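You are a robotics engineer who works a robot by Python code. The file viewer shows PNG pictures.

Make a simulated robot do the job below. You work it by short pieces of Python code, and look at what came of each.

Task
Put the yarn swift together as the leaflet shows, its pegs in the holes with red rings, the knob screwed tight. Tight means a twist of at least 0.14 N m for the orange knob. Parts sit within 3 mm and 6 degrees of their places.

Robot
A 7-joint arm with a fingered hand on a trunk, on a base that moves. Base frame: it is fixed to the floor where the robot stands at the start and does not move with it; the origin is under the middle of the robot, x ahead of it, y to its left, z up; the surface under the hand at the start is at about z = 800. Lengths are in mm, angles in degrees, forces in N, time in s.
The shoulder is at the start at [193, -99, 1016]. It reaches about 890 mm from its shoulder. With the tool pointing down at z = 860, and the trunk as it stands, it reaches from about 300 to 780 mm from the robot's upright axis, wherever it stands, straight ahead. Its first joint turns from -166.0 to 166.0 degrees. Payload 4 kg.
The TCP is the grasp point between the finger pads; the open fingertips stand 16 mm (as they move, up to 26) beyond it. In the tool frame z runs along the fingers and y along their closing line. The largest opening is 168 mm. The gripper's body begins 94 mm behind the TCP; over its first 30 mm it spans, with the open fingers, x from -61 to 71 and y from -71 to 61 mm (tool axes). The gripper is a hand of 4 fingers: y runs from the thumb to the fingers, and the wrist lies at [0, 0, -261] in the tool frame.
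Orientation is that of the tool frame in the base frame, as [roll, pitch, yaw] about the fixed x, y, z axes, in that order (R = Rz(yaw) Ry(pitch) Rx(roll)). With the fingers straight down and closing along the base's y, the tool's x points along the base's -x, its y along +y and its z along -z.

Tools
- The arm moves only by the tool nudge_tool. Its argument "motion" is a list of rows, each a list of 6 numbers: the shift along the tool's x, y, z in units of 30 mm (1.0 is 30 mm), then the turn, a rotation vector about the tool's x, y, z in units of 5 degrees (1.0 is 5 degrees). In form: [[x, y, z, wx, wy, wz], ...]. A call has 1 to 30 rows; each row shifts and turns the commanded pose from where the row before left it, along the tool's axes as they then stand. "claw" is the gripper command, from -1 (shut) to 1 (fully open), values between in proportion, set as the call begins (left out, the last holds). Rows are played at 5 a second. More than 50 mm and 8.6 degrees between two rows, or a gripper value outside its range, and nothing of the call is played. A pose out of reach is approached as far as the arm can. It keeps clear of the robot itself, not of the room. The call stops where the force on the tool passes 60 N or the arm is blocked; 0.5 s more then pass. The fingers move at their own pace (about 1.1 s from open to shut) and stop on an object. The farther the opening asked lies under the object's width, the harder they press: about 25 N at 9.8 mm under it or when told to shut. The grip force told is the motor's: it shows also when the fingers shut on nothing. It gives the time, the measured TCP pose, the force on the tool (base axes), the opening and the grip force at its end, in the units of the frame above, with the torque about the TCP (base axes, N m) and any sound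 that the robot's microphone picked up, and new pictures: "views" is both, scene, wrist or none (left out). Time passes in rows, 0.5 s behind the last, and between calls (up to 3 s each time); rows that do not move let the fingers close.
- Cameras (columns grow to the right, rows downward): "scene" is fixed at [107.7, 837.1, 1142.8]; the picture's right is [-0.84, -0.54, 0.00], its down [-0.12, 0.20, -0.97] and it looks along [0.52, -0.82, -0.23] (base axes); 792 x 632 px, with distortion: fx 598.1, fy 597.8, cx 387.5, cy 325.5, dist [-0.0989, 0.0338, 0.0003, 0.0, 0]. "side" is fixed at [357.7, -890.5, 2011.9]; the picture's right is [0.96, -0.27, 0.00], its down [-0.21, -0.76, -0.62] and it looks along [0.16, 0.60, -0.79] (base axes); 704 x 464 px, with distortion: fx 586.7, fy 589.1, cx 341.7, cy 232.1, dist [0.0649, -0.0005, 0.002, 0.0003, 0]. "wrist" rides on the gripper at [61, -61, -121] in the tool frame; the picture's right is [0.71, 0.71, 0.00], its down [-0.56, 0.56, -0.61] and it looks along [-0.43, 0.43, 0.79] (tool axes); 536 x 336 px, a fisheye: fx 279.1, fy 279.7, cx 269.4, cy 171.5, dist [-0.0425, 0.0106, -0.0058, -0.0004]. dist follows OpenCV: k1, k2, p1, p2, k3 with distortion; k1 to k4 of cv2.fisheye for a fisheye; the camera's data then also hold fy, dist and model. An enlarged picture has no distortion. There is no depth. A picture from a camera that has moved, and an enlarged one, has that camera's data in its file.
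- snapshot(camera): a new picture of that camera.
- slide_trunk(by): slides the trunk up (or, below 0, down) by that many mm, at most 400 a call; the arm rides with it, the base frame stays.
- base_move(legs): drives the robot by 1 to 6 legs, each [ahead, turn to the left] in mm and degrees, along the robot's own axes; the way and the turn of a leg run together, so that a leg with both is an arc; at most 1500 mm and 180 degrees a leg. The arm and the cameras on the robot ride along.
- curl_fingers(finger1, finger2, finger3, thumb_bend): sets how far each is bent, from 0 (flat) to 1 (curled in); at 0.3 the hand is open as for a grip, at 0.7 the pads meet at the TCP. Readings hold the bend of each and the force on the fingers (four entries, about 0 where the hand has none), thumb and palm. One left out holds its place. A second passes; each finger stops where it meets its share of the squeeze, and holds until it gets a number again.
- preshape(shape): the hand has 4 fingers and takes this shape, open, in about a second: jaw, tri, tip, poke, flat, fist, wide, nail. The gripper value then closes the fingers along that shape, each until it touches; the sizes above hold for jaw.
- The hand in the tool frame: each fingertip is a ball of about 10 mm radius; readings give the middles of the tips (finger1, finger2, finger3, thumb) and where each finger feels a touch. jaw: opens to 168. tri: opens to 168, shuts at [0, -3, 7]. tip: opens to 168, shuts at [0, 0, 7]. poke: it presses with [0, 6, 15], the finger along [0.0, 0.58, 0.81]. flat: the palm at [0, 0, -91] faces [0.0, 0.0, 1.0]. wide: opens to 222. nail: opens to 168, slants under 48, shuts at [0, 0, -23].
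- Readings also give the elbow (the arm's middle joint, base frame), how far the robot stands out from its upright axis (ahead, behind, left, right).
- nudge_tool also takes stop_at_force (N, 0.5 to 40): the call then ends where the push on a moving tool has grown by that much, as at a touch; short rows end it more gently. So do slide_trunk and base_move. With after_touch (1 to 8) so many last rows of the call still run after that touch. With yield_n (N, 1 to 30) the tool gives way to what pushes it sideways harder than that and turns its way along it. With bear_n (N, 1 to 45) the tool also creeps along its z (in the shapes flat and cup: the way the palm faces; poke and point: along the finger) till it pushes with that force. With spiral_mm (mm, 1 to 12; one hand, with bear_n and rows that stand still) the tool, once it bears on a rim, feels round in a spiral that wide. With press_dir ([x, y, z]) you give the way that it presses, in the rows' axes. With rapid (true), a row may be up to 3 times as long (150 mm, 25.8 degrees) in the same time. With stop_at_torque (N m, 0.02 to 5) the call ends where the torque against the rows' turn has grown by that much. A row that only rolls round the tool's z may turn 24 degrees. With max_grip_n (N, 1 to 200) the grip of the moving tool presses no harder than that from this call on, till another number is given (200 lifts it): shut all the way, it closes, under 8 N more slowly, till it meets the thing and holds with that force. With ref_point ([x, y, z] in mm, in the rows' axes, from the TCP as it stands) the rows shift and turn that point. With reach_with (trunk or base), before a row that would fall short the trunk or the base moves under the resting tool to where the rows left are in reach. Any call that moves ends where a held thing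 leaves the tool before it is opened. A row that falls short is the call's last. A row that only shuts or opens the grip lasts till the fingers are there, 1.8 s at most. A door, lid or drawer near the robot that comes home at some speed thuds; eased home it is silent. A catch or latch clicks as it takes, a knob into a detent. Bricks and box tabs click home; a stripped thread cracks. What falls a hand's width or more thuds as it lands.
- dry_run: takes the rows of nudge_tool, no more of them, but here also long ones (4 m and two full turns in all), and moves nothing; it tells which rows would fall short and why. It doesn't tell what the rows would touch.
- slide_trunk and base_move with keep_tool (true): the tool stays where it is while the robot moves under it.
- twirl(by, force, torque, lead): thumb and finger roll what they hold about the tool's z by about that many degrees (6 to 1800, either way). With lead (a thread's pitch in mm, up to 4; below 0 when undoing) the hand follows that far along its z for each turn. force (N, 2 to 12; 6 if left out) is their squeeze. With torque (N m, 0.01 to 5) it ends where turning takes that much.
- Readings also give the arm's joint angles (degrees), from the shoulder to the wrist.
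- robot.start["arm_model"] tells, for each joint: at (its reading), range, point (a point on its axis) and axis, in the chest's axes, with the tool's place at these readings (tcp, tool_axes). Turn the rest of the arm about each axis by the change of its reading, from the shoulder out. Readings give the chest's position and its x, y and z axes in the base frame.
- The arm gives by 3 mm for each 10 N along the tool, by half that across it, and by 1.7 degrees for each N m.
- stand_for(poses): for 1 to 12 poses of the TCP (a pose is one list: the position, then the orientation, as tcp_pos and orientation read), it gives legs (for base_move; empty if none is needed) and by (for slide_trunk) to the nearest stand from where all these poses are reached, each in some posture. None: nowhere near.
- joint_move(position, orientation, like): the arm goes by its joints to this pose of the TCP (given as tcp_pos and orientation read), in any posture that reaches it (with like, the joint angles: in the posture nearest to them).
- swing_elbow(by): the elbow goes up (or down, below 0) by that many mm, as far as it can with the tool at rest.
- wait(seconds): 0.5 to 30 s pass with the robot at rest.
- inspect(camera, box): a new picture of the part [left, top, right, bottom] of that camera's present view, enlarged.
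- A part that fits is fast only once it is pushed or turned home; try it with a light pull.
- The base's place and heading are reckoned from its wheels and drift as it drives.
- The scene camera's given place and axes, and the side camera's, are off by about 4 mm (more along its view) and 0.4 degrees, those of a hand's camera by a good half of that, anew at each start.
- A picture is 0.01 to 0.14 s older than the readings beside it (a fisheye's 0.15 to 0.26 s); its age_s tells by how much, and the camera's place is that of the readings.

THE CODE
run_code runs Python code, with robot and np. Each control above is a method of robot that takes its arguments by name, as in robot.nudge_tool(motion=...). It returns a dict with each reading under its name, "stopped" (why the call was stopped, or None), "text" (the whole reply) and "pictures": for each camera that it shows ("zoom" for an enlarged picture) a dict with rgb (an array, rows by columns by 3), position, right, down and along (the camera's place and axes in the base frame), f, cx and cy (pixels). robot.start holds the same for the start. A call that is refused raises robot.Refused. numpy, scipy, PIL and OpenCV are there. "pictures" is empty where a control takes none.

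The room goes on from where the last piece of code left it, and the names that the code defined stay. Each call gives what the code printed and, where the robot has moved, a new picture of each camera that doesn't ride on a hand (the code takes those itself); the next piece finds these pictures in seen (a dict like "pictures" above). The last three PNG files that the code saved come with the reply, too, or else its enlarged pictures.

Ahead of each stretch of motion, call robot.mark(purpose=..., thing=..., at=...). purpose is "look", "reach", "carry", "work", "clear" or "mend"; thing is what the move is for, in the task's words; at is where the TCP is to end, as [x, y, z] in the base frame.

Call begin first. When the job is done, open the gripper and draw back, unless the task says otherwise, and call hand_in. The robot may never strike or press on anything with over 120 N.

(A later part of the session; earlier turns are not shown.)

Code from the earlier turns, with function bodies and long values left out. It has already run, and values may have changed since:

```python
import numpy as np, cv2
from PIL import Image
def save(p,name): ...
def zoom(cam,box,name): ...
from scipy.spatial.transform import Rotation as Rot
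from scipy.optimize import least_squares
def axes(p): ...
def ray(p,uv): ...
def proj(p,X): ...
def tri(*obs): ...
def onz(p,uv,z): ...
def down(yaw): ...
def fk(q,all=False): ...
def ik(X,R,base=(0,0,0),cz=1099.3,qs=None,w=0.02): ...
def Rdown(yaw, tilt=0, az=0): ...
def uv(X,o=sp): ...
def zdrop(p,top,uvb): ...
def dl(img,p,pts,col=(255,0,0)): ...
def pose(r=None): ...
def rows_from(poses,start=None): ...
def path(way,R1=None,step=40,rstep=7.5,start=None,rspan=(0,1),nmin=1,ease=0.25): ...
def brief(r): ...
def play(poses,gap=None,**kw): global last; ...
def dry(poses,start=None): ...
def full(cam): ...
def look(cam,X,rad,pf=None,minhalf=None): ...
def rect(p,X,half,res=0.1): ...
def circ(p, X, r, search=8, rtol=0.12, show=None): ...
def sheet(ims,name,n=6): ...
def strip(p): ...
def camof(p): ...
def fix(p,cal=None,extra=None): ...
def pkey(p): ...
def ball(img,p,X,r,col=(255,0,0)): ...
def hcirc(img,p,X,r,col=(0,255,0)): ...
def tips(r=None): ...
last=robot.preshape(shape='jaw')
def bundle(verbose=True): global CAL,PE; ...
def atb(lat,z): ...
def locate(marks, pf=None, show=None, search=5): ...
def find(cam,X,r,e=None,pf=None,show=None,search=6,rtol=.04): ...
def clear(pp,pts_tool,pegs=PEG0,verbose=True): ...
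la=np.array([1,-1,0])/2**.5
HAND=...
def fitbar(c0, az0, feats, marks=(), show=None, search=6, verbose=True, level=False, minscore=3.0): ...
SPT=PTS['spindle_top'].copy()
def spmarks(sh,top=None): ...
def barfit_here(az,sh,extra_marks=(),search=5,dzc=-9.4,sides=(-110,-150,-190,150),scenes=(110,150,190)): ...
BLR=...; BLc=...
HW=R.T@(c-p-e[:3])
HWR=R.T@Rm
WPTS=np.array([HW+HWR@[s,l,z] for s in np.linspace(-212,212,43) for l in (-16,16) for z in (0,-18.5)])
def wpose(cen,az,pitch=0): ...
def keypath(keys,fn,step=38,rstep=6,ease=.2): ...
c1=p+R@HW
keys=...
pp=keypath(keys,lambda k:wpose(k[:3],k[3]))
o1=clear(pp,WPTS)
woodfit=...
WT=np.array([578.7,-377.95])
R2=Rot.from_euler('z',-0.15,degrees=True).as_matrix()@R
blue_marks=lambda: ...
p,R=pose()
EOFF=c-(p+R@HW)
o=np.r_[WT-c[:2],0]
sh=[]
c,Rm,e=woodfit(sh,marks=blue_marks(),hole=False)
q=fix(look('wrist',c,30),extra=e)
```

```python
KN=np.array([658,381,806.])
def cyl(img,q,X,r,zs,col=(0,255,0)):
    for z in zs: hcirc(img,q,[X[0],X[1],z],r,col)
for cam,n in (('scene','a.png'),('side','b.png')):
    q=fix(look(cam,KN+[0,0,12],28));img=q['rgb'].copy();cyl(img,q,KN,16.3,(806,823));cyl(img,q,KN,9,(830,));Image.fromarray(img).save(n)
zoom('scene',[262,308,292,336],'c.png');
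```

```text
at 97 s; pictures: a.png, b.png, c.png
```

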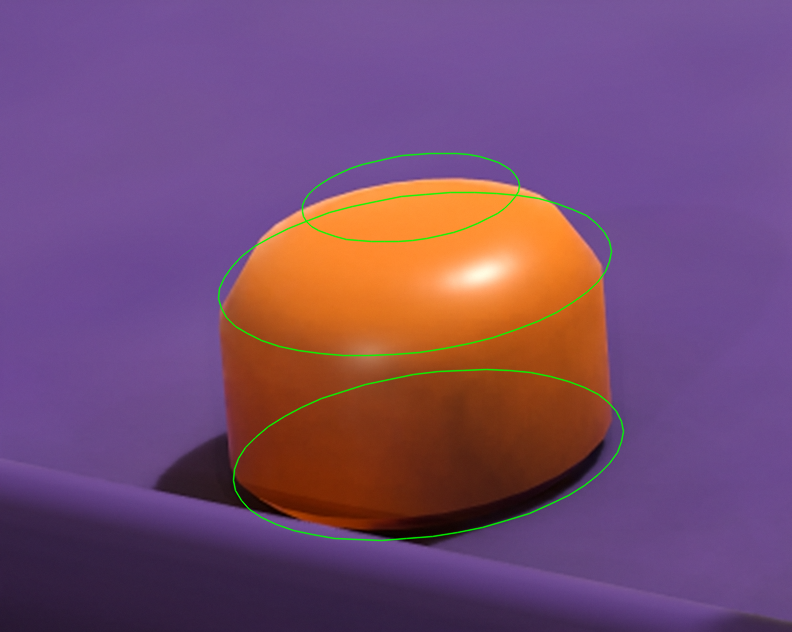

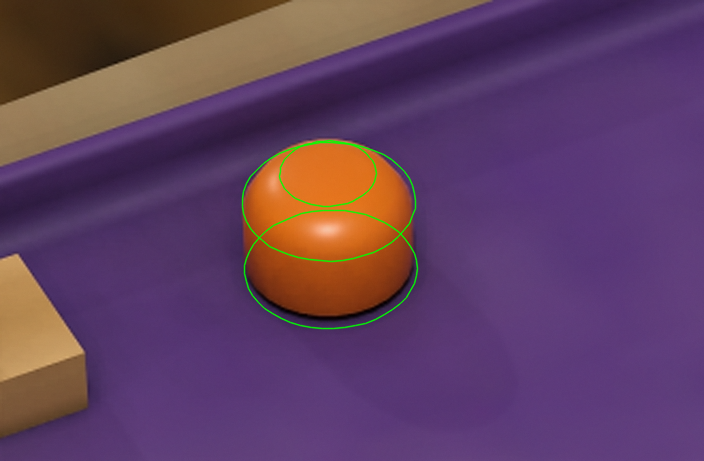

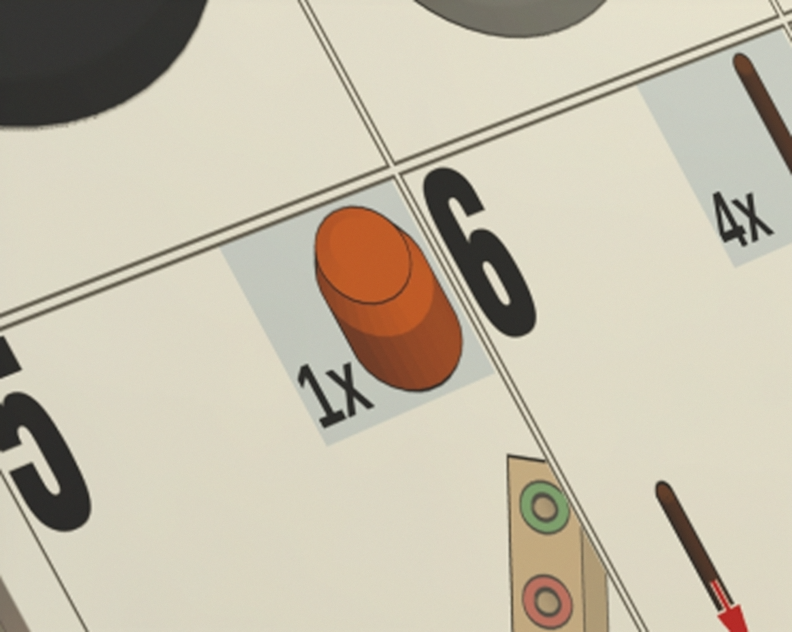

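```python
KN=np.array([658.1,381.6,806.2])
p,R=pose()
robot.mark(purpose='clear',thing='wooden arm',at=[float(p[0]),float(p[1])+20,925])
play([(p,R),(p,R),(p+[0,0,5],R),(p+[0,0,20],R),(p+[-2,5,45],R),(p+[-6,22,68],R)],gap=68)
robot.mark(purpose='reach',thing='orange knob',at=[658,382,826])
last=robot.preshape(shape='tip');brief(last)
Rk=Rdown(125);app=np.r_[KN[:2],862]
TIPH=np.array([np.array(d)*r+[0,0,z] for d in ([0,1,0],[0,-1,0]) for r,z in ((48,18),(72,-35),(70,-95))]+[np.array(d)*r+[0,0,z] for d in ([1,0,0],[-1,0,0]) for r,z in ((135,0),(120,3),(100,-50),(70,-95))]+[la*115+[0,0,-135],la*88+[0,0,-110]])
pp=path([[610,-150,950],[620,100,955],[655,340,935],[658,378,895],app],Rk,step=47,ease=.2);print(len(pp));o1=clear(pp,TIPH)
if min(o1['leaf'],o1['link'])>25 and o1['peg']>6:
    play(pp,gap=44,views='wrist');save(last['pictures']['wrist'],'a.png')
    q=fix(look('wrist',KN+[0,0,12],40));img=q['rgb'].copy();cyl(img,q,KN,16,(808,821.5));Image.fromarray(img).save('b.png')
    q=fix(look('scene',KN+[0,0,35],80));img=q['rgb'].copy()
    for t in tips()[[1,3]]: ball(img,q,t,10)
    Image.fromarray(img).save('c.png');print(tips())
```

```text
{'stopped': None, 'clock': 99.1, 'tcp_pos': [639.9, -351.3, 923.7], 'orientation': [179.8, -0.4, 138.0], 'ft_force': [-0.1, -0.4, 0.4], 'torque': [0.04, 0.01, -0.01], 'finger_gap': 68.3, 'grasp_force': 0.1, 'finger forces': [0.0, 0.0, 0.0, 0.1, 0.0, 0.0], 'fingertips': [[44.0, -0.1, 7.0], [0.1, 43.4, 7.4], [-44.1, -0.1, 6.6], [-0.7, -44.4, 7.1]], 'joint angles': [43.6, 6.9, 39.2, 77.3, -0.6, 63.8, -85.7]}
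  >> ["joints allow a turn about the tool's z of: [260.0, -90.0]"]
{'stopped': None, 'clock': 100.0, 'tcp_pos': [639.9, -351.4, 923.5], 'orientation': [179.7, -0.5, 138.0], 'ft_force': [-0.3, -0.3, 0.2], 'torque': [-0.02, 0.01, -0.03], 'finger_gap': 166.5, 'grasp_force': 0.1, 'finger forces': [0.1, 0.1, 0.0, 0.0, 0.0, 0.1], 'fingertips': [[116.3, 0.2, -6.3], [-0.2, 92.2, 7.1], [-119.2, 0.5, -9.9], [0.5, -92.1, 5.9]], 'joint angles': [43.7, 6.9, 39.4, 77.1, -0.6, 64.0, -85.7]}
22
{'leaf': 64, 'peg': 26, 'link': 132}
{'stopped': None, 'clock': 104.8, 'tcp_pos': [662.0, 379.8, 861.2], 'orientation': [180.0, 0.2, 125.1], 'ft_force': [-0.1, -0.5, 0.6], 'torque': [0.01, -0.02, -0.04], 'finger_gap': 42.7, 'grasp_force': 0.1, 'finger forces': [0.1, 0.0, 0.0, 0.1, 0.0, 0.0], 'fingertips': [[123.9, -0.1, -13.0], [0.6, 30.6, 6.9], [-124.7, -0.3, -13.3], [0.1, -32.3, 7.1]], 'joint angles': [-20.0, -2.7, 47.2, 76.6, 0.4, 56.1, -0.3]}
  >> ["joints allow a turn about the tool's z of: [180.0, -180.0]"]
[[590.6 481.1 873.8]
 [686.7 397.9 854.3]
 [733.4 277.6 874.9]
 [635.5 361.3 854.1]]
at 105 s; pictures: scene, side, a.png, b.png, c.png
```

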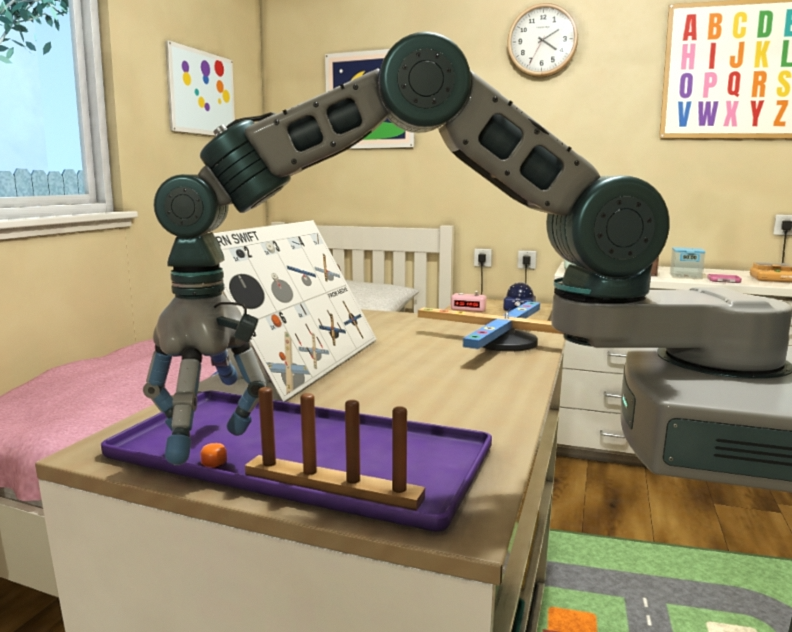

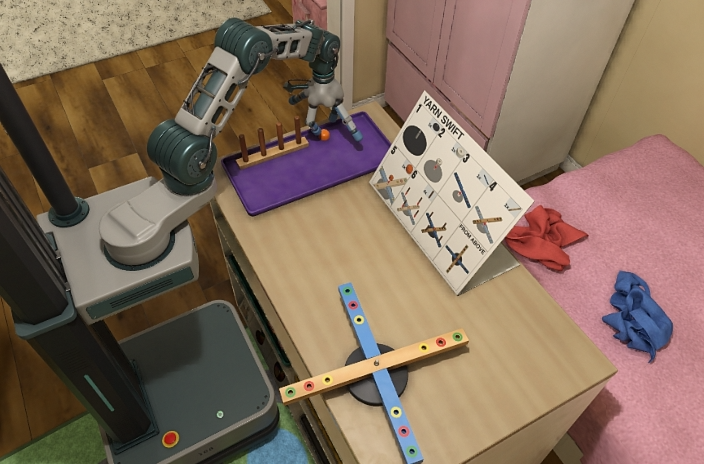

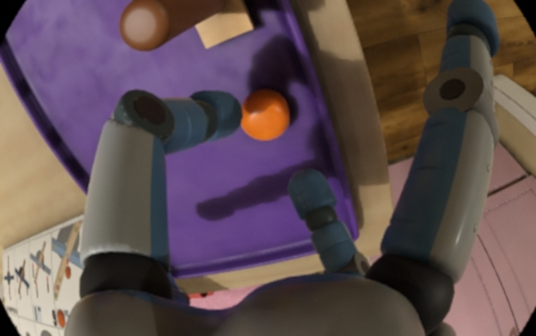

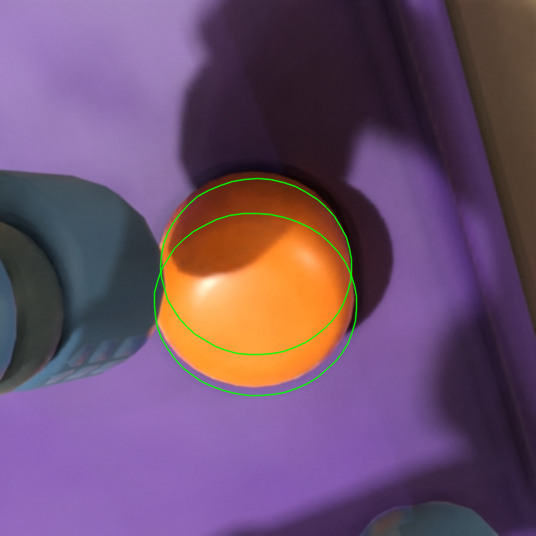

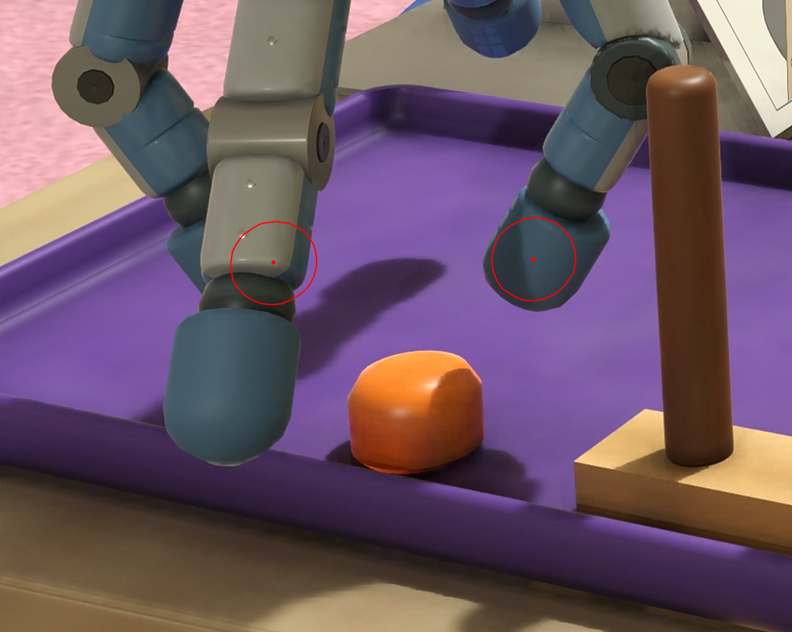

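```python
p,R=pose();o=np.array([-4.2,2.1,0])
play(path([p+o+[0,0,-19]],R,step=15))
p,R=pose()
play([(p+[0,0,z-p[2]],R) for z in (838,833,829.5,827.3,826)],stop_at_force=4)
print(tips());p,R=pose()
q=fix(look('wrist',KN+[0,0,12],40));img=q['rgb'].copy();cyl(img,q,KN,16,(808,821.5));Image.fromarray(img).save('b.png')
save(look('scene',KN+[0,0,15],60),'a.png');save(look('side',KN+[0,0,15],60),'c.png')
```

```text
{'stopped': None, 'clock': 105.7, 'tcp_pos': [658.0, 384.1, 841.4], 'orientation': [180.0, 0.2, 125.1], 'ft_force': [-0.3, -0.1, 0.3], 'torque': [-0.01, -0.04, 0.04], 'finger_gap': 42.7, 'grasp_force': 0.0, 'finger forces': [0.1, 0.1, 0.0, 0.0, 0.0, 0.0], 'fingertips': [[123.9, -0.1, -13.0], [0.6, 30.6, 6.9], [-124.7, -0.3, -13.3], [0.1, -32.3, 7.1]], 'joint angles': [-20.3, -2.9, 49.0, 77.6, 0.4, 53.3, 0.2]}
  >> ["joints allow a turn about the tool's z of: [180.0, -180.0]"]
{'stopped': None, 'clock': 107.0, 'tcp_pos': [656.3, 383.2, 827.2], 'orientation': [180.0, 0.2, 125.1], 'ft_force': [-0.4, -0.6, 0.2], 'torque': [0.01, 0.0, 0.0], 'finger_gap': 42.7, 'grasp_force': 0.1, 'finger forces': [0.1, 0.1, 0.0, 0.1, 0.0, 0.1], 'fingertips': [[123.9, -0.1, -13.0], [0.6, 30.6, 6.9], [-124.7, -0.3, -13.3], [0.1, -32.3, 7.1]], 'joint angles': [-20.3, -3.0, 50.5, 78.1, 0.3, 51.3, 0.2]}
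  >> ["joints allow a turn about the tool's z of: [180.0, -180.0]"]
[[584.9 484.5 839.8]
 [681.  401.3 820.3]
 [727.7 281.  840.9]
 [629.8 364.7 820.1]]
at 107 s; pictures: scene, side, b.png, a.png, c.png
```

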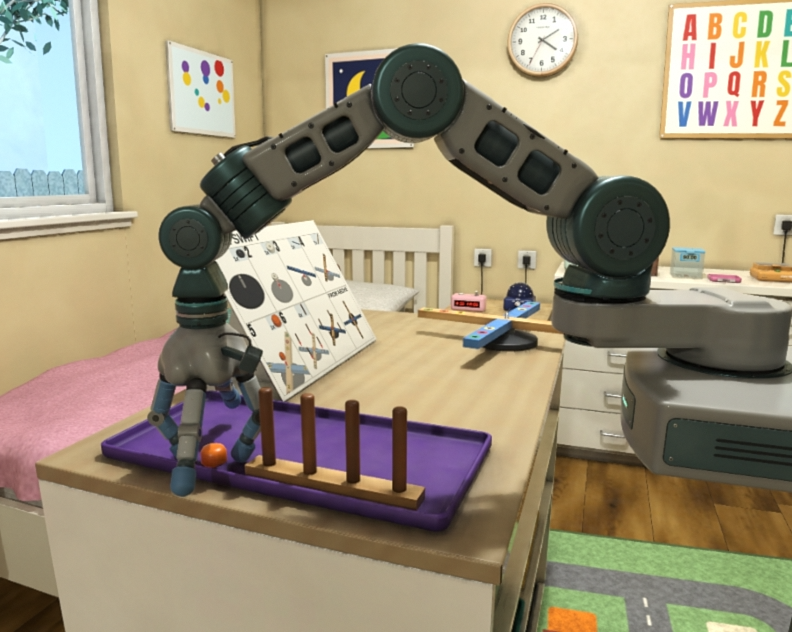

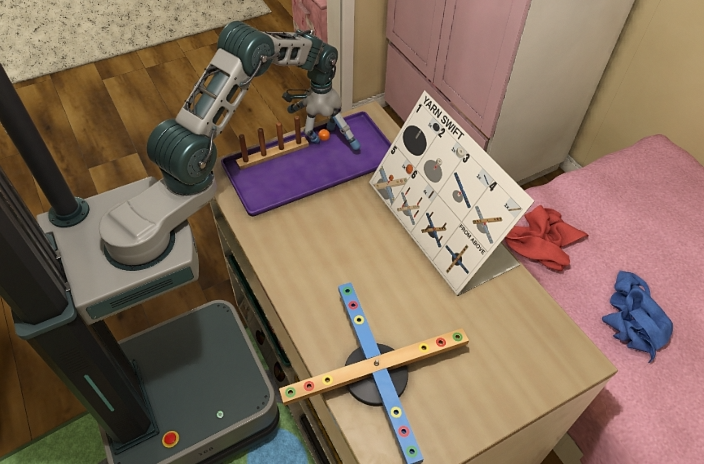

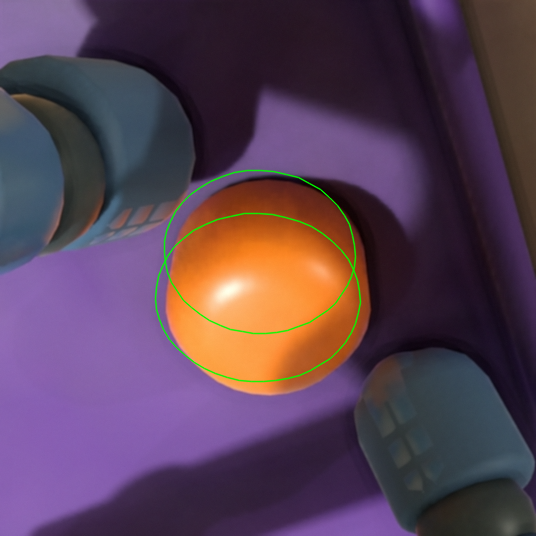

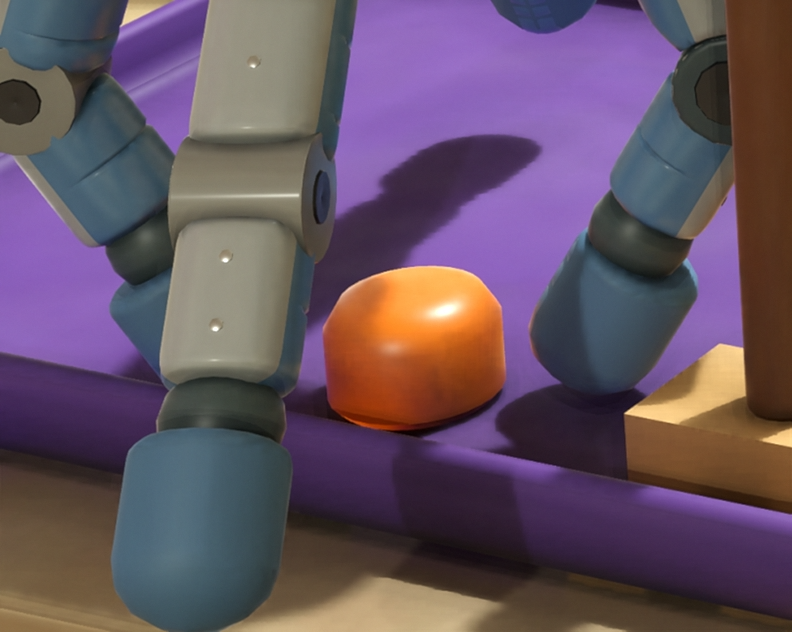

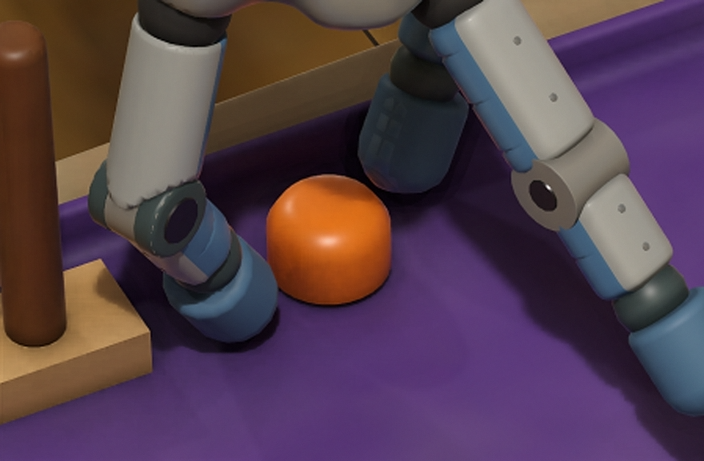

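```python
p,R=pose()
play([(p+[2.6,-0.8,0],R)])
p,R=pose()
play([(p,R)]*4,gap=0,max_grip_n=11)
q=fix(look('wrist',KN+[0,0,12],40));save(q,'b.png')
save(look('scene',KN+[0,0,15],60),'a.png')
```

```text
{'stopped': None, 'clock': 107.5, 'tcp_pos': [659.0, 384.2, 825.7], 'orientation': [180.0, 0.2, 125.1], 'ft_force': [0.2, 0.9, -1.0], 'torque': [0.04, 0.02, -0.02], 'finger_gap': 42.7, 'grasp_force': 0.1, 'finger forces': [0.1, 0.1, 0.0, 0.0, 0.0, 0.0], 'fingertips': [[123.9, -0.1, -13.0], [0.6, 30.6, 6.9], [-124.7, -0.3, -13.3], [0.1, -32.3, 7.1]], 'joint angles': [-20.2, -2.9, 50.9, 77.6, 0.3, 51.4, 0.1]}
  >> ["joints allow a turn about the tool's z of: [180.0, -180.0]"]
{'stopped': None, 'clock': 109.6, 'tcp_pos': [658.9, 384.2, 825.6], 'orientation': [180.0, 0.2, 125.1], 'ft_force': [0.2, -0.4, 0.7], 'torque': [-0.01, -0.02, 0.0], 'finger_gap': 28.0, 'grasp_force': 10.9, 'finger forces': [0.0, 10.5, 0.0, 0.0, 10.7, 0.2], 'fingertips': [[107.3, -0.4, 0.6], [0.0, 24.3, 6.1], [-105.2, -0.3, 2.4], [-0.7, -21.3, 6.0]], 'joint angles': [-20.2, -2.9, 50.9, 77.6, 0.3, 51.3, 0.2]}
  >> ['mean force: [-0.08, 0.09, 0.11]', 'touch: [-, [-0.6, 17.2, 5.0], -, [0.2, -14.6, 6.2]]', "joints allow a turn about the tool's z of: [180.0, -180.0]"]
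at 110 s; pictures: scene, side, b.png, a.png
```

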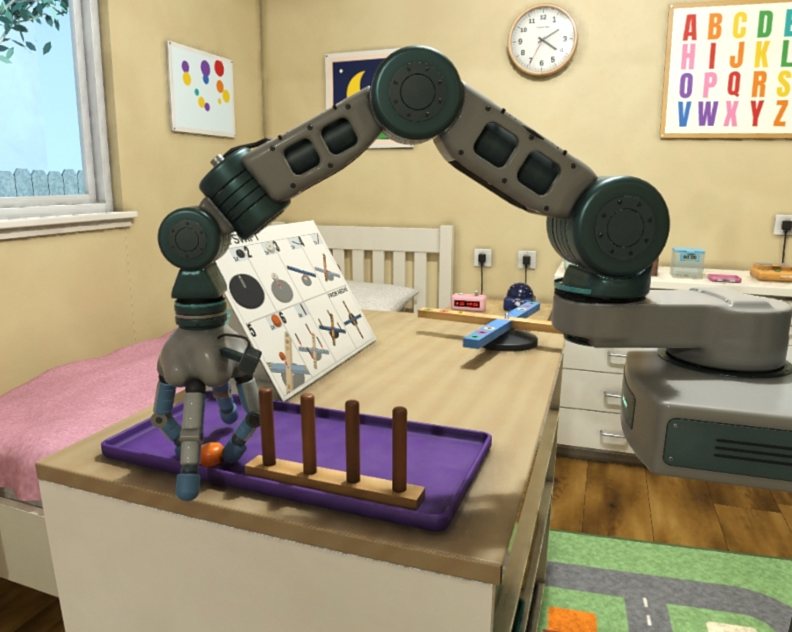

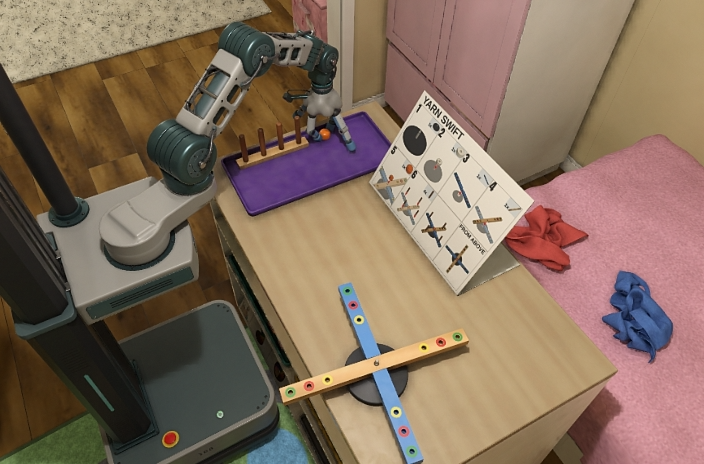

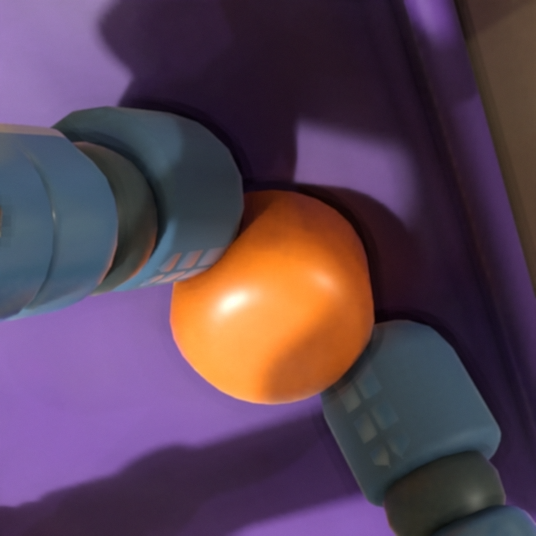

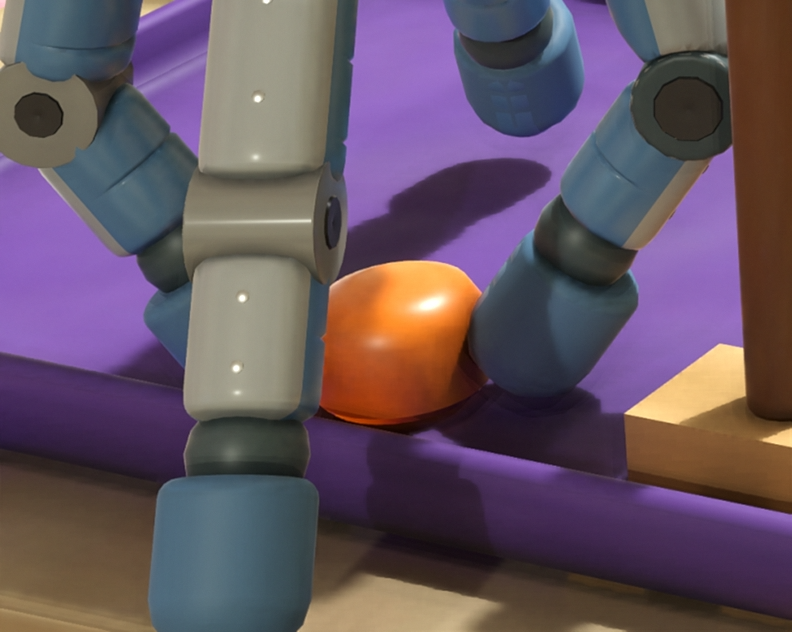

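```python
p,R=pose();Rk2=Rdown(138)
HK=np.array([-0.2,1.3,18.6])
tgt=np.r_[(SPT-Rk2@HK-[2.5,-1,0])[:2],930]
TIPC=np.array([np.array(d)*r+[0,0,z] for d in ([0,1,0],[0,-1,0]) for r,z in ((38,19),(68,-35),(70,-95))]+[np.array(d)*r+[0,0,z] for d in ([1,0,0],[-1,0,0]) for r,z in ((120,5),(108,18),(88,18),(100,-50),(70,-95))]+[la*115+[0,0,-135],la*88+[0,0,-110]])
pp=path([p+[1,-1,40],[662,360,925],[645,240,960],[595,-30,960],[578,-280,945],tgt],Rk2,step=46,rspan=(.15,.9),ease=.2);print(len(pp));o1=clear(pp,TIPC)
robot.mark(purpose='carry',thing='orange knob',at=[float(tgt[0]),float(tgt[1]),888])
if min(o1['leaf'],o1['link'])>25 and o1['peg']>8:
    play(pp,views='wrist');save(last['pictures']['wrist'],'a.png')
    p,R=pose();Zw=look('wrist',(p+SPT)/2-[0,0,5],40);save(Zw,'b.png');Zs=look('scene',(p+SPT)/2-[0,0,5],50);save(Zs,'c.png')
```

```text
24
{'leaf': 73, 'peg': 25, 'link': 116}
{'stopped': None, 'clock': 114.7, 'tcp_pos': [574.4, -380.4, 930.7], 'orientation': [179.8, 0.1, 137.9], 'ft_force': [1.2, -0.6, -0.3], 'torque': [0.0, -0.01, 0.03], 'finger_gap': 27.1, 'grasp_force': 5.0, 'finger forces': [0.0, 5.2, 0.1, 0.0, 5.5, 0.0], 'fingertips': [[110.0, 0.2, -1.2], [-0.2, 23.4, 6.6], [-99.1, -0.5, 4.1], [0.5, -22.9, 6.9]], 'joint angles': [47.5, 9.9, 31.2, 89.2, -0.4, 59.5, -92.6]}
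  >> ['touch: [-, [-2.0, 16.3, 5.8], -, [0.1, -15.2, 6.9]]', "joints allow a turn about the tool's z of: [270.0, -80.0]"]
at 115 s; pictures: scene, side, a.png, b.png, c.png
```

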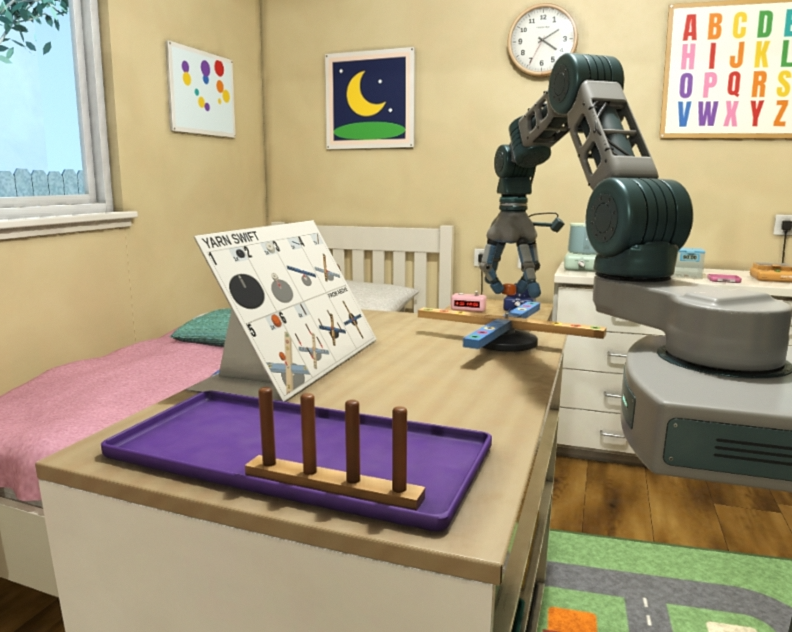

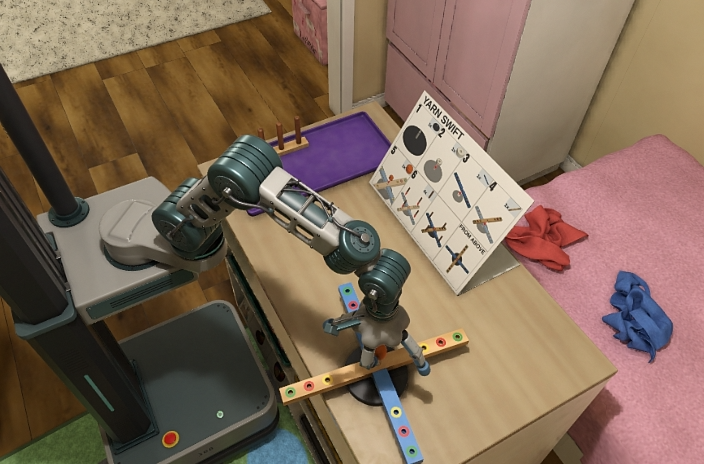

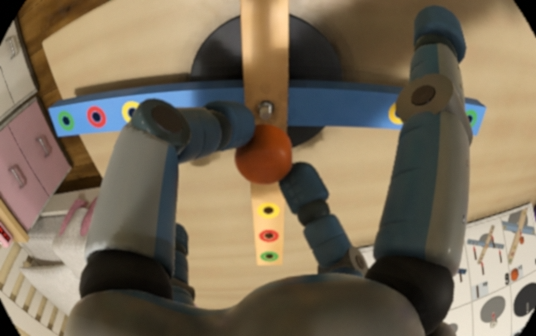

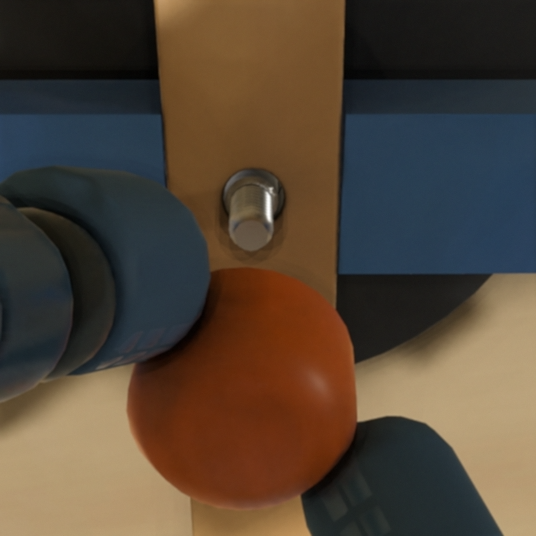

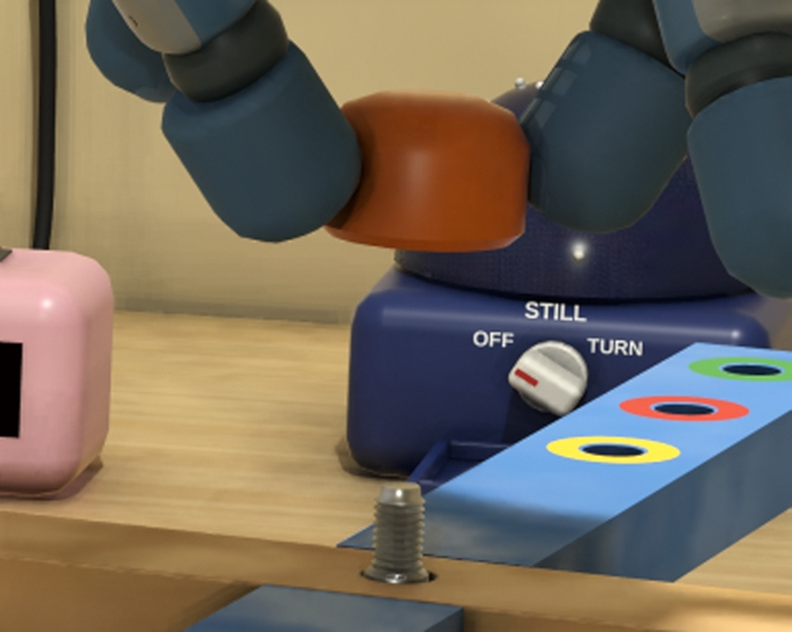

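```python
from scipy.spatial import ConvexHull
def silres(q,C,Rk_,prof,pts):
    th=np.linspace(0,2*np.pi,60,endpoint=False)
    P=np.array([[r*np.cos(t),r*np.sin(t),h] for r,h in prof for t in th])@Rk_.T+C
    uv_=proj(q,P);H=ConvexHull(uv_);d=(np.array(pts,float)@H.equations[:,:2].T+H.equations[:,2]).max(1)
    return d*np.linalg.norm(C-q['position'])/q['f'],uv_[H.vertices]
def orange_edge(p):
    im=cv2.GaussianBlur(p['rgb'].astype(np.float32),(0,0),1.2);r,g,b=im[...,0],im[...,1],im[...,2]
    m=((r>1.85*g)&(r>2.6*b)&(r>50)).astype(np.uint8);m=cv2.morphologyEx(m,cv2.MORPH_OPEN,np.ones((5,5),np.uint8))
    cs,_=cv2.findContours(m,cv2.RETR_EXTERNAL,cv2.CHAIN_APPROX_NONE);return max(cs,key=cv2.contourArea)[:,0,:].astype(float)
sc_pts=[(529,150),(526.5,222),(430,251),(380,247),(480,250.5),(325,226),(400,91),(450,93),(500,106),(350,101)]
wr_pts=[(127,410),(150,465),(195,500),(240,510),(290,497),(357,415),(354,360),(335,308),(290,276),(250,266),(218,268),(133,367)]
pf=full('wrist');sh=[]
CRc,CRR,_=fitbar(np.r_[SPT[:2],859.7],93.3,[('side',s,0,10.85) for s in (-190,-150,-110,150,190)]+[('scene',s,0,10.85) for s in (110,150,190,-150)],show=sh,search=6)
WDc,WDR,_=fitbar(np.r_[SPT[:2],859.7],3.4,[('side',s,0,10.85) for s in (-190,-150,-110,150,190)]+[('scene',s,0,10.85) for s in (-110,-150,-190,150)],show=sh,search=6)
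e=locate([(CRc+CRR@[s,0,0],10.85) for s in (-190,-150)]+[(WDc+WDR@[s,0,0],10.85) for s in (110,150,190)],pf,sh)
print('spindle in wrist',onz(fix(Zw,extra=e),(250,234),SPT[2])-SPT,'scene',proj(fix(Zs),SPT))
def fitknob(Zs,sc_pts,Zw,wr_pts,e,C0,free_shape=True):
    global KPROF
    def un(x):
        prof=[(x[5]-1.5,0),(x[5],1.5),(x[5],x[6]),(x[7],x[8]-1.5),(x[7]-2.5,x[8])]
        return x[:3],Rot.from_rotvec(np.radians([x[3],x[4],0])).as_matrix(),prof
    def f(x):
        C,Rk_,prof=un(x)
        return np.r_[silres(fix(Zs),C,Rk_,prof,sc_pts)[0]/.2,silres(fix(Zw,extra=e),C,Rk_,prof,wr_pts)[0]/.2,x[3:5]/2,(x[5:]-KS)/([.5,2,2,1] if free_shape else [.02]*4)]
    s=least_squares(f,np.r_[C0,0,0,KS],loss='soft_l1');print('knob',np.round(s.x,2).tolist(),round(s.cost,1));return s.x,un(s.x)
KS=np.array([16,15,12.5,22.])
p,R=pose();x,(KC,KR,KPROF)=fitknob(Zs,sc_pts,Zw,wr_pts,e,p+R@HK);KS=x[5:]
print('offset',KC-SPT,'in tool',R.T@(KC-p-e[:3]))
```

```text
bar [577.87, -377.68, 859.43] az,pitch,roll [93.05, 0.12, -0.0] e [0.0, 0.0, 0.0, 0.0, 0.0, 0.0] n 9
weak scene -110 2.8
bar [577.95, -377.75, 859.36] az,pitch,roll [3.88, 0.02, 0.0] e [0.0, 0.0, 0.0, 0.0, 0.0, 0.0] n 8
locate 5 [1.04, 1.84, -0.19, -0.02, 0.08, 0.04] 2.2
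spindle in wrist [-0.5 -0.1  0. ] scene [401.1 486.3]
knob [577.8, -379.04, 913.43, -0.3, -1.31, 15.82, 14.89, 13.53, 20.37] 6.9
offset [-0.6 -0.8 40.1] in tool [-2.   1.2 17.1]
at 115 s; pictures: 453_zoom.png, 454_zoom.png, 455_zoom.png
```

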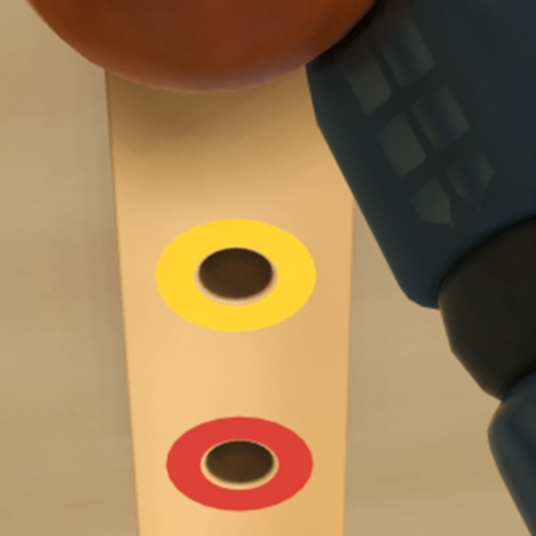

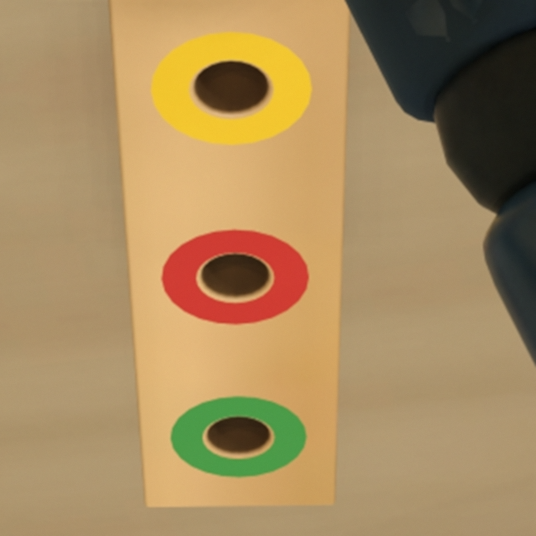

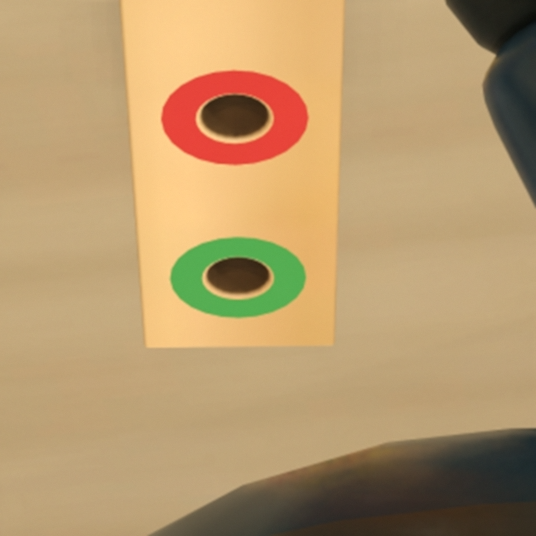

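```python
p,R=pose();HK=R.T@(KC-p-e[:3])
play(path([p+np.r_[(SPT-KC)[:2],-37]],R,step=18))
CROSS=lambda: [(CRc+CRR@[s,0,0],10.85) for s in (-190,-150)]+[(WDc+WDR@[s,0,0],10.85) for s in (110,150,190)]
e=locate(CROSS());p,R=pose();KC=p+e[:3]+R@HK;print('offset',KC-SPT)
def showknob(KC,e):
    for cam,n in (('scene','a.png'),('wrist','b.png')):
        q=fix(look(cam,KC+[0,0,5],35),extra=e if cam=='wrist' else None);img=q['rgb'].copy()
        H=silres(q,np.r_[SPT[:2],KC[2]],np.eye(3),KPROF,[(0,0)])[1];cv2.polylines(img,[np.round(H).astype(np.int32)],True,(0,255,0),1,cv2.LINE_AA);Image.fromarray(img).save(n)
showknob(KC,e)
```

```text
{'stopped': None, 'clock': 115.8, 'tcp_pos': [573.3, -378.7, 893.1], 'orientation': [179.8, 0.2, 137.8], 'ft_force': [-0.6, -0.2, -0.2], 'torque': [-0.01, 0.02, 0.0], 'finger_gap': 26.6, 'grasp_force': 4.2, 'finger forces': [0.1, 4.9, 0.0, 0.1, 5.0, 0.0], 'fingertips': [[110.9, 0.2, -1.6], [-1.2, 24.3, 6.1], [-101.8, -0.7, 3.2], [-0.4, -21.7, 6.7]], 'joint angles': [47.3, 10.1, 34.4, 92.1, -0.3, 53.3, -92.7]}
  >> ['touch: [-, [-2.3, 17.2, 7.6], -, [0.5, -14.9, 7.1]]', "joints allow a turn about the tool's z of: [270.0, -80.0]"]
locate 4 [2.69, -0.37, 0.2, -0.06, 0.02, 0.04] 1.9
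offset [-0.1 -1.3  2.9]
at 116 s; pictures: scene, side, a.png, b.png
```

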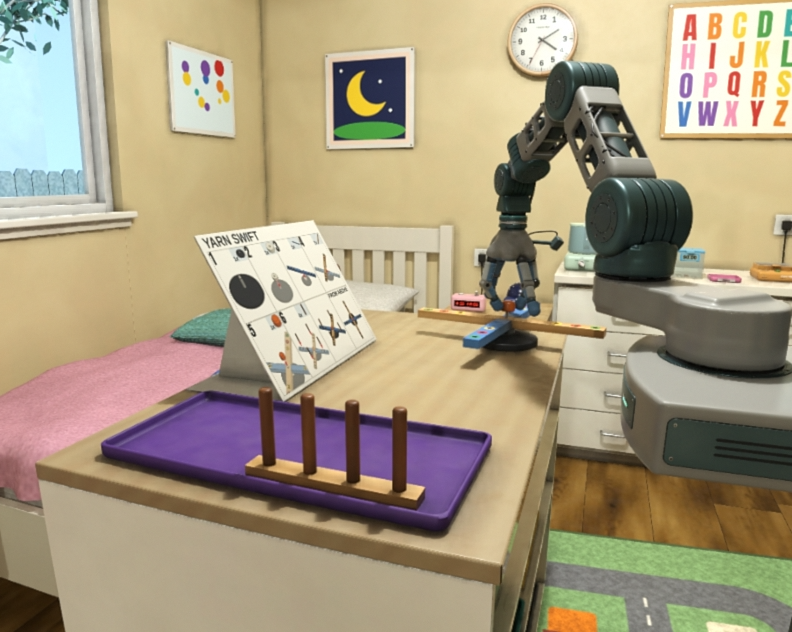

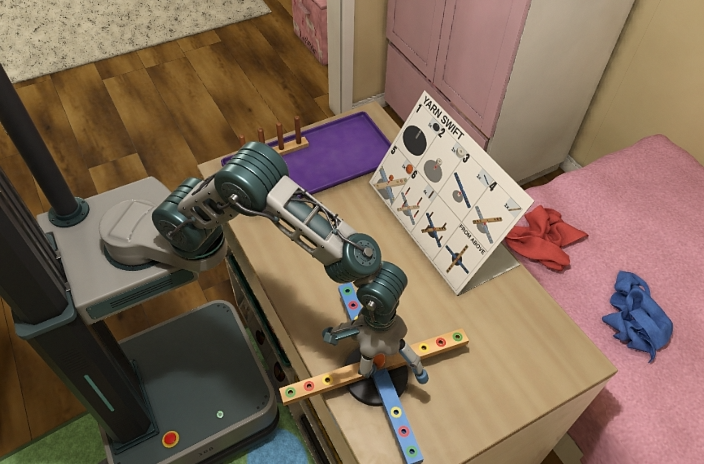

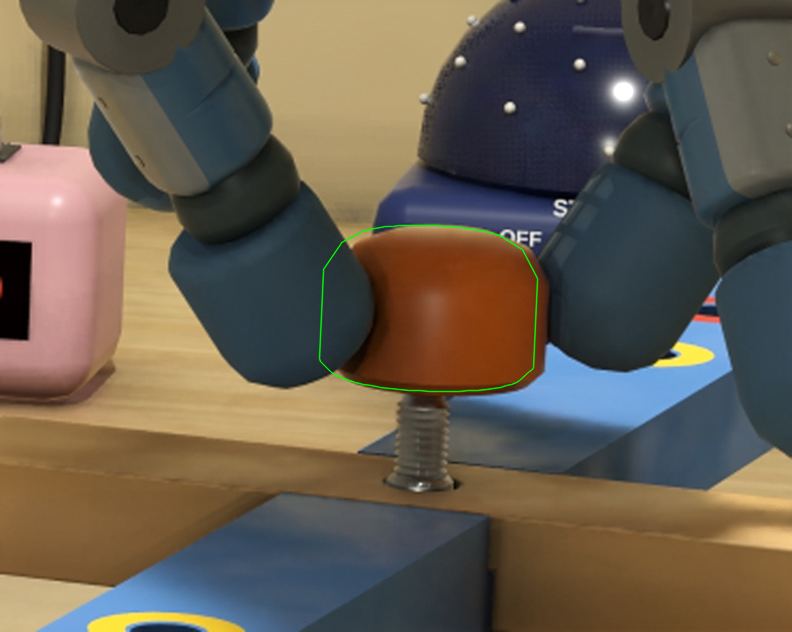

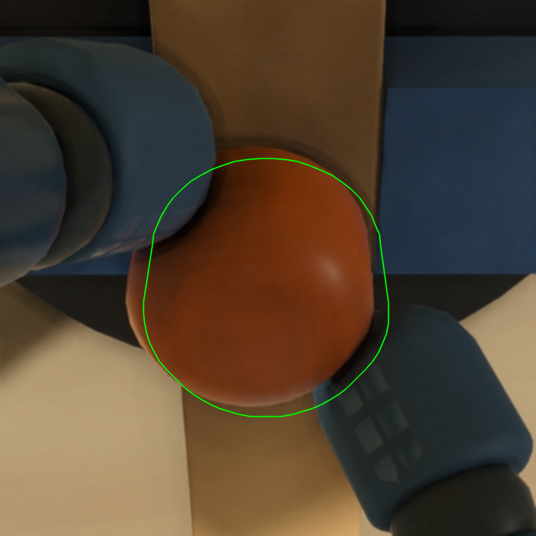

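```python
p,R=pose();o=np.array([0.8,2.0,0]);HK=HK+R.T@[-0.7,-0.8,-0.7]
play([(p+o+[0,0,-d],R) for d in (0,0.5,2,3.5,5,6.5,8,9.5,11,12.5,14)],stop_at_force=3)
e=locate(CROSS());p,R=pose();KC=p+e[:3]+R@HK;print('offset',KC-SPT);showknob(KC,e)
```

```text
{'stopped': "stopped in row 7: the force on the tool changed by as much as was asked; the commanded pose now lies on the row's line, as far along as the tool got", 'clock': 117.7, 'tcp_pos': [575.3, -377.5, 892.1], 'orientation': [179.8, 0.3, 137.9], 'ft_force': [0.1, 0.1, -0.1], 'torque': [-0.02, 0.01, 0.02], 'finger_gap': 27.4, 'grasp_force': 7.2, 'finger forces': [0.1, 7.0, 0.1, 0.0, 7.2, 0.0], 'fingertips': [[109.4, -0.3, -0.2], [0.5, 23.0, 6.1], [-99.4, 0.0, 3.5], [-0.4, -21.7, 6.7]], 'joint angles': [47.1, 10.0, 34.7, 91.9, -0.3, 53.2, -92.4]}
  >> ['touch: [-, [-0.4, 16.1, 6.1], -, [0.0, -14.8, 7.2]]', "joints allow a turn about the tool's z of: [270.0, -90.0]", "stopped in row 7: the force on the tool changed by as much as was asked; the commanded pose now lies on the row's line, as far along as the tool got"]
locate 5 [1.76, -0.49, 0.96, -0.15, 0.01, 0.01] 2.4
offset [ 0.3 -1.1  1.9]
at 118 s; pictures: scene, side, a.png, b.png
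```

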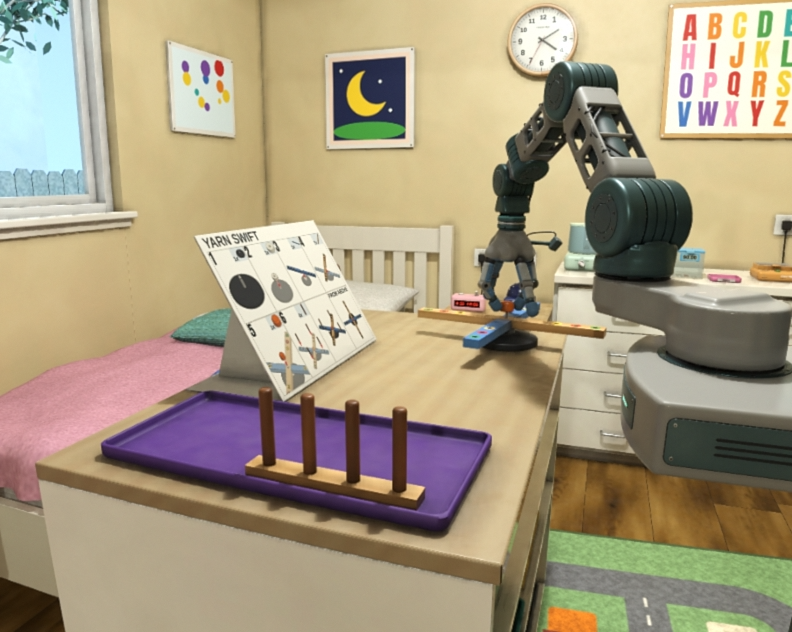

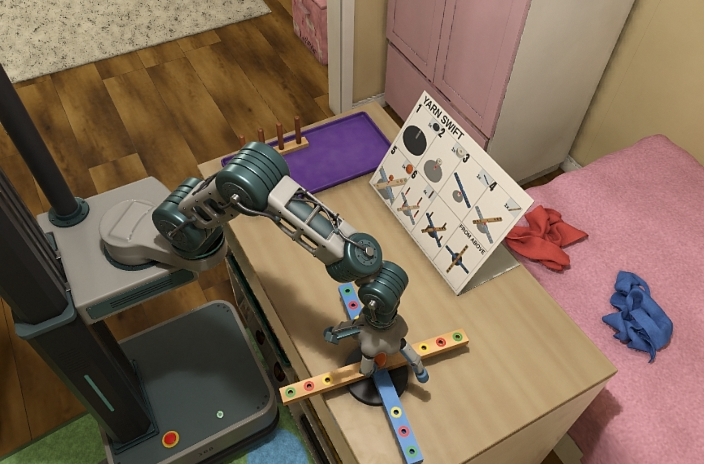

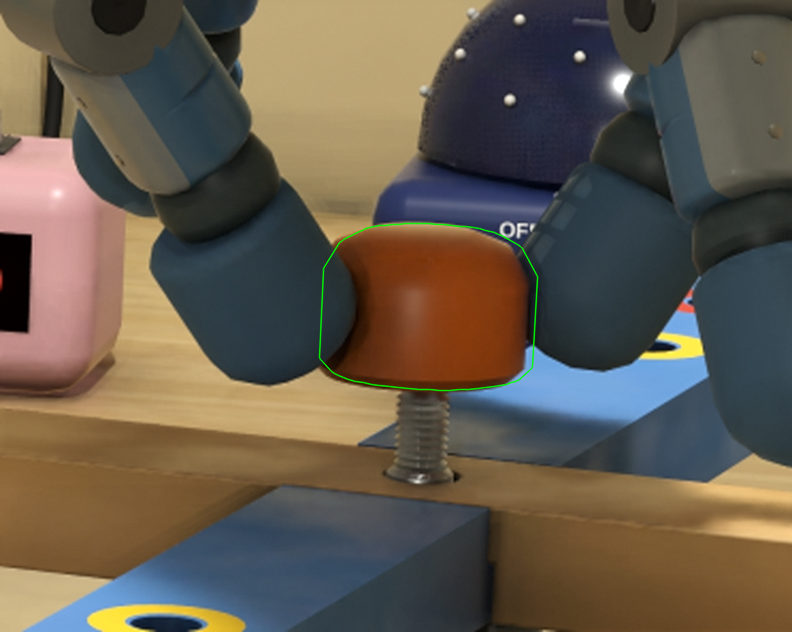

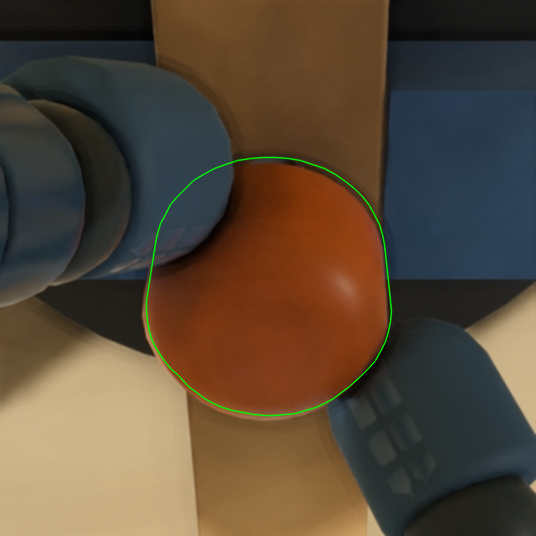

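```python
p,R=pose();o=np.array([-0.7,0.2,0])
robot.mark(purpose='work',thing='orange knob',at=[float(p[0]),float(p[1]),877])
play([(p+o,R)]*6,bear_n=3)
e=locate(CROSS());p,R=pose();KC=p+e[:3]+R@HK;print('offset',KC-SPT);showknob(KC,e)
```

```text
{'stopped': None, 'clock': 119.4, 'tcp_pos': [574.4, -377.5, 888.5], 'orientation': [179.8, 0.3, 137.8], 'ft_force': [0.0, -0.7, 3.1], 'torque': [0.0, 0.01, 0.01], 'finger_gap': 28.5, 'grasp_force': 10.8, 'finger forces': [0.0, 9.9, 0.0, 0.0, 10.3, 0.1], 'fingertips': [[97.3, -0.2, 5.3], [0.5, 23.0, 6.1], [-99.5, -0.2, 4.2], [-0.6, -22.0, 6.2]], 'joint angles': [47.1, 10.0, 35.0, 92.2, -0.2, 52.6, -92.4]}
  >> ['mean force: [-0.32, 0.05, 1.82]', 'touch: [-, [-1.0, 16.8, 6.3], -, [0.3, -15.3, 6.2]]', "joints allow a turn about the tool's z of: [270.0, -90.0]"]
locate 4 [2.78, -2.17, 0.07, -0.17, 0.02, 0.02] 3.7
offset [ 0.4 -2.7 -2.5]
at 119 s; pictures: scene, side, a.png, b.png
```

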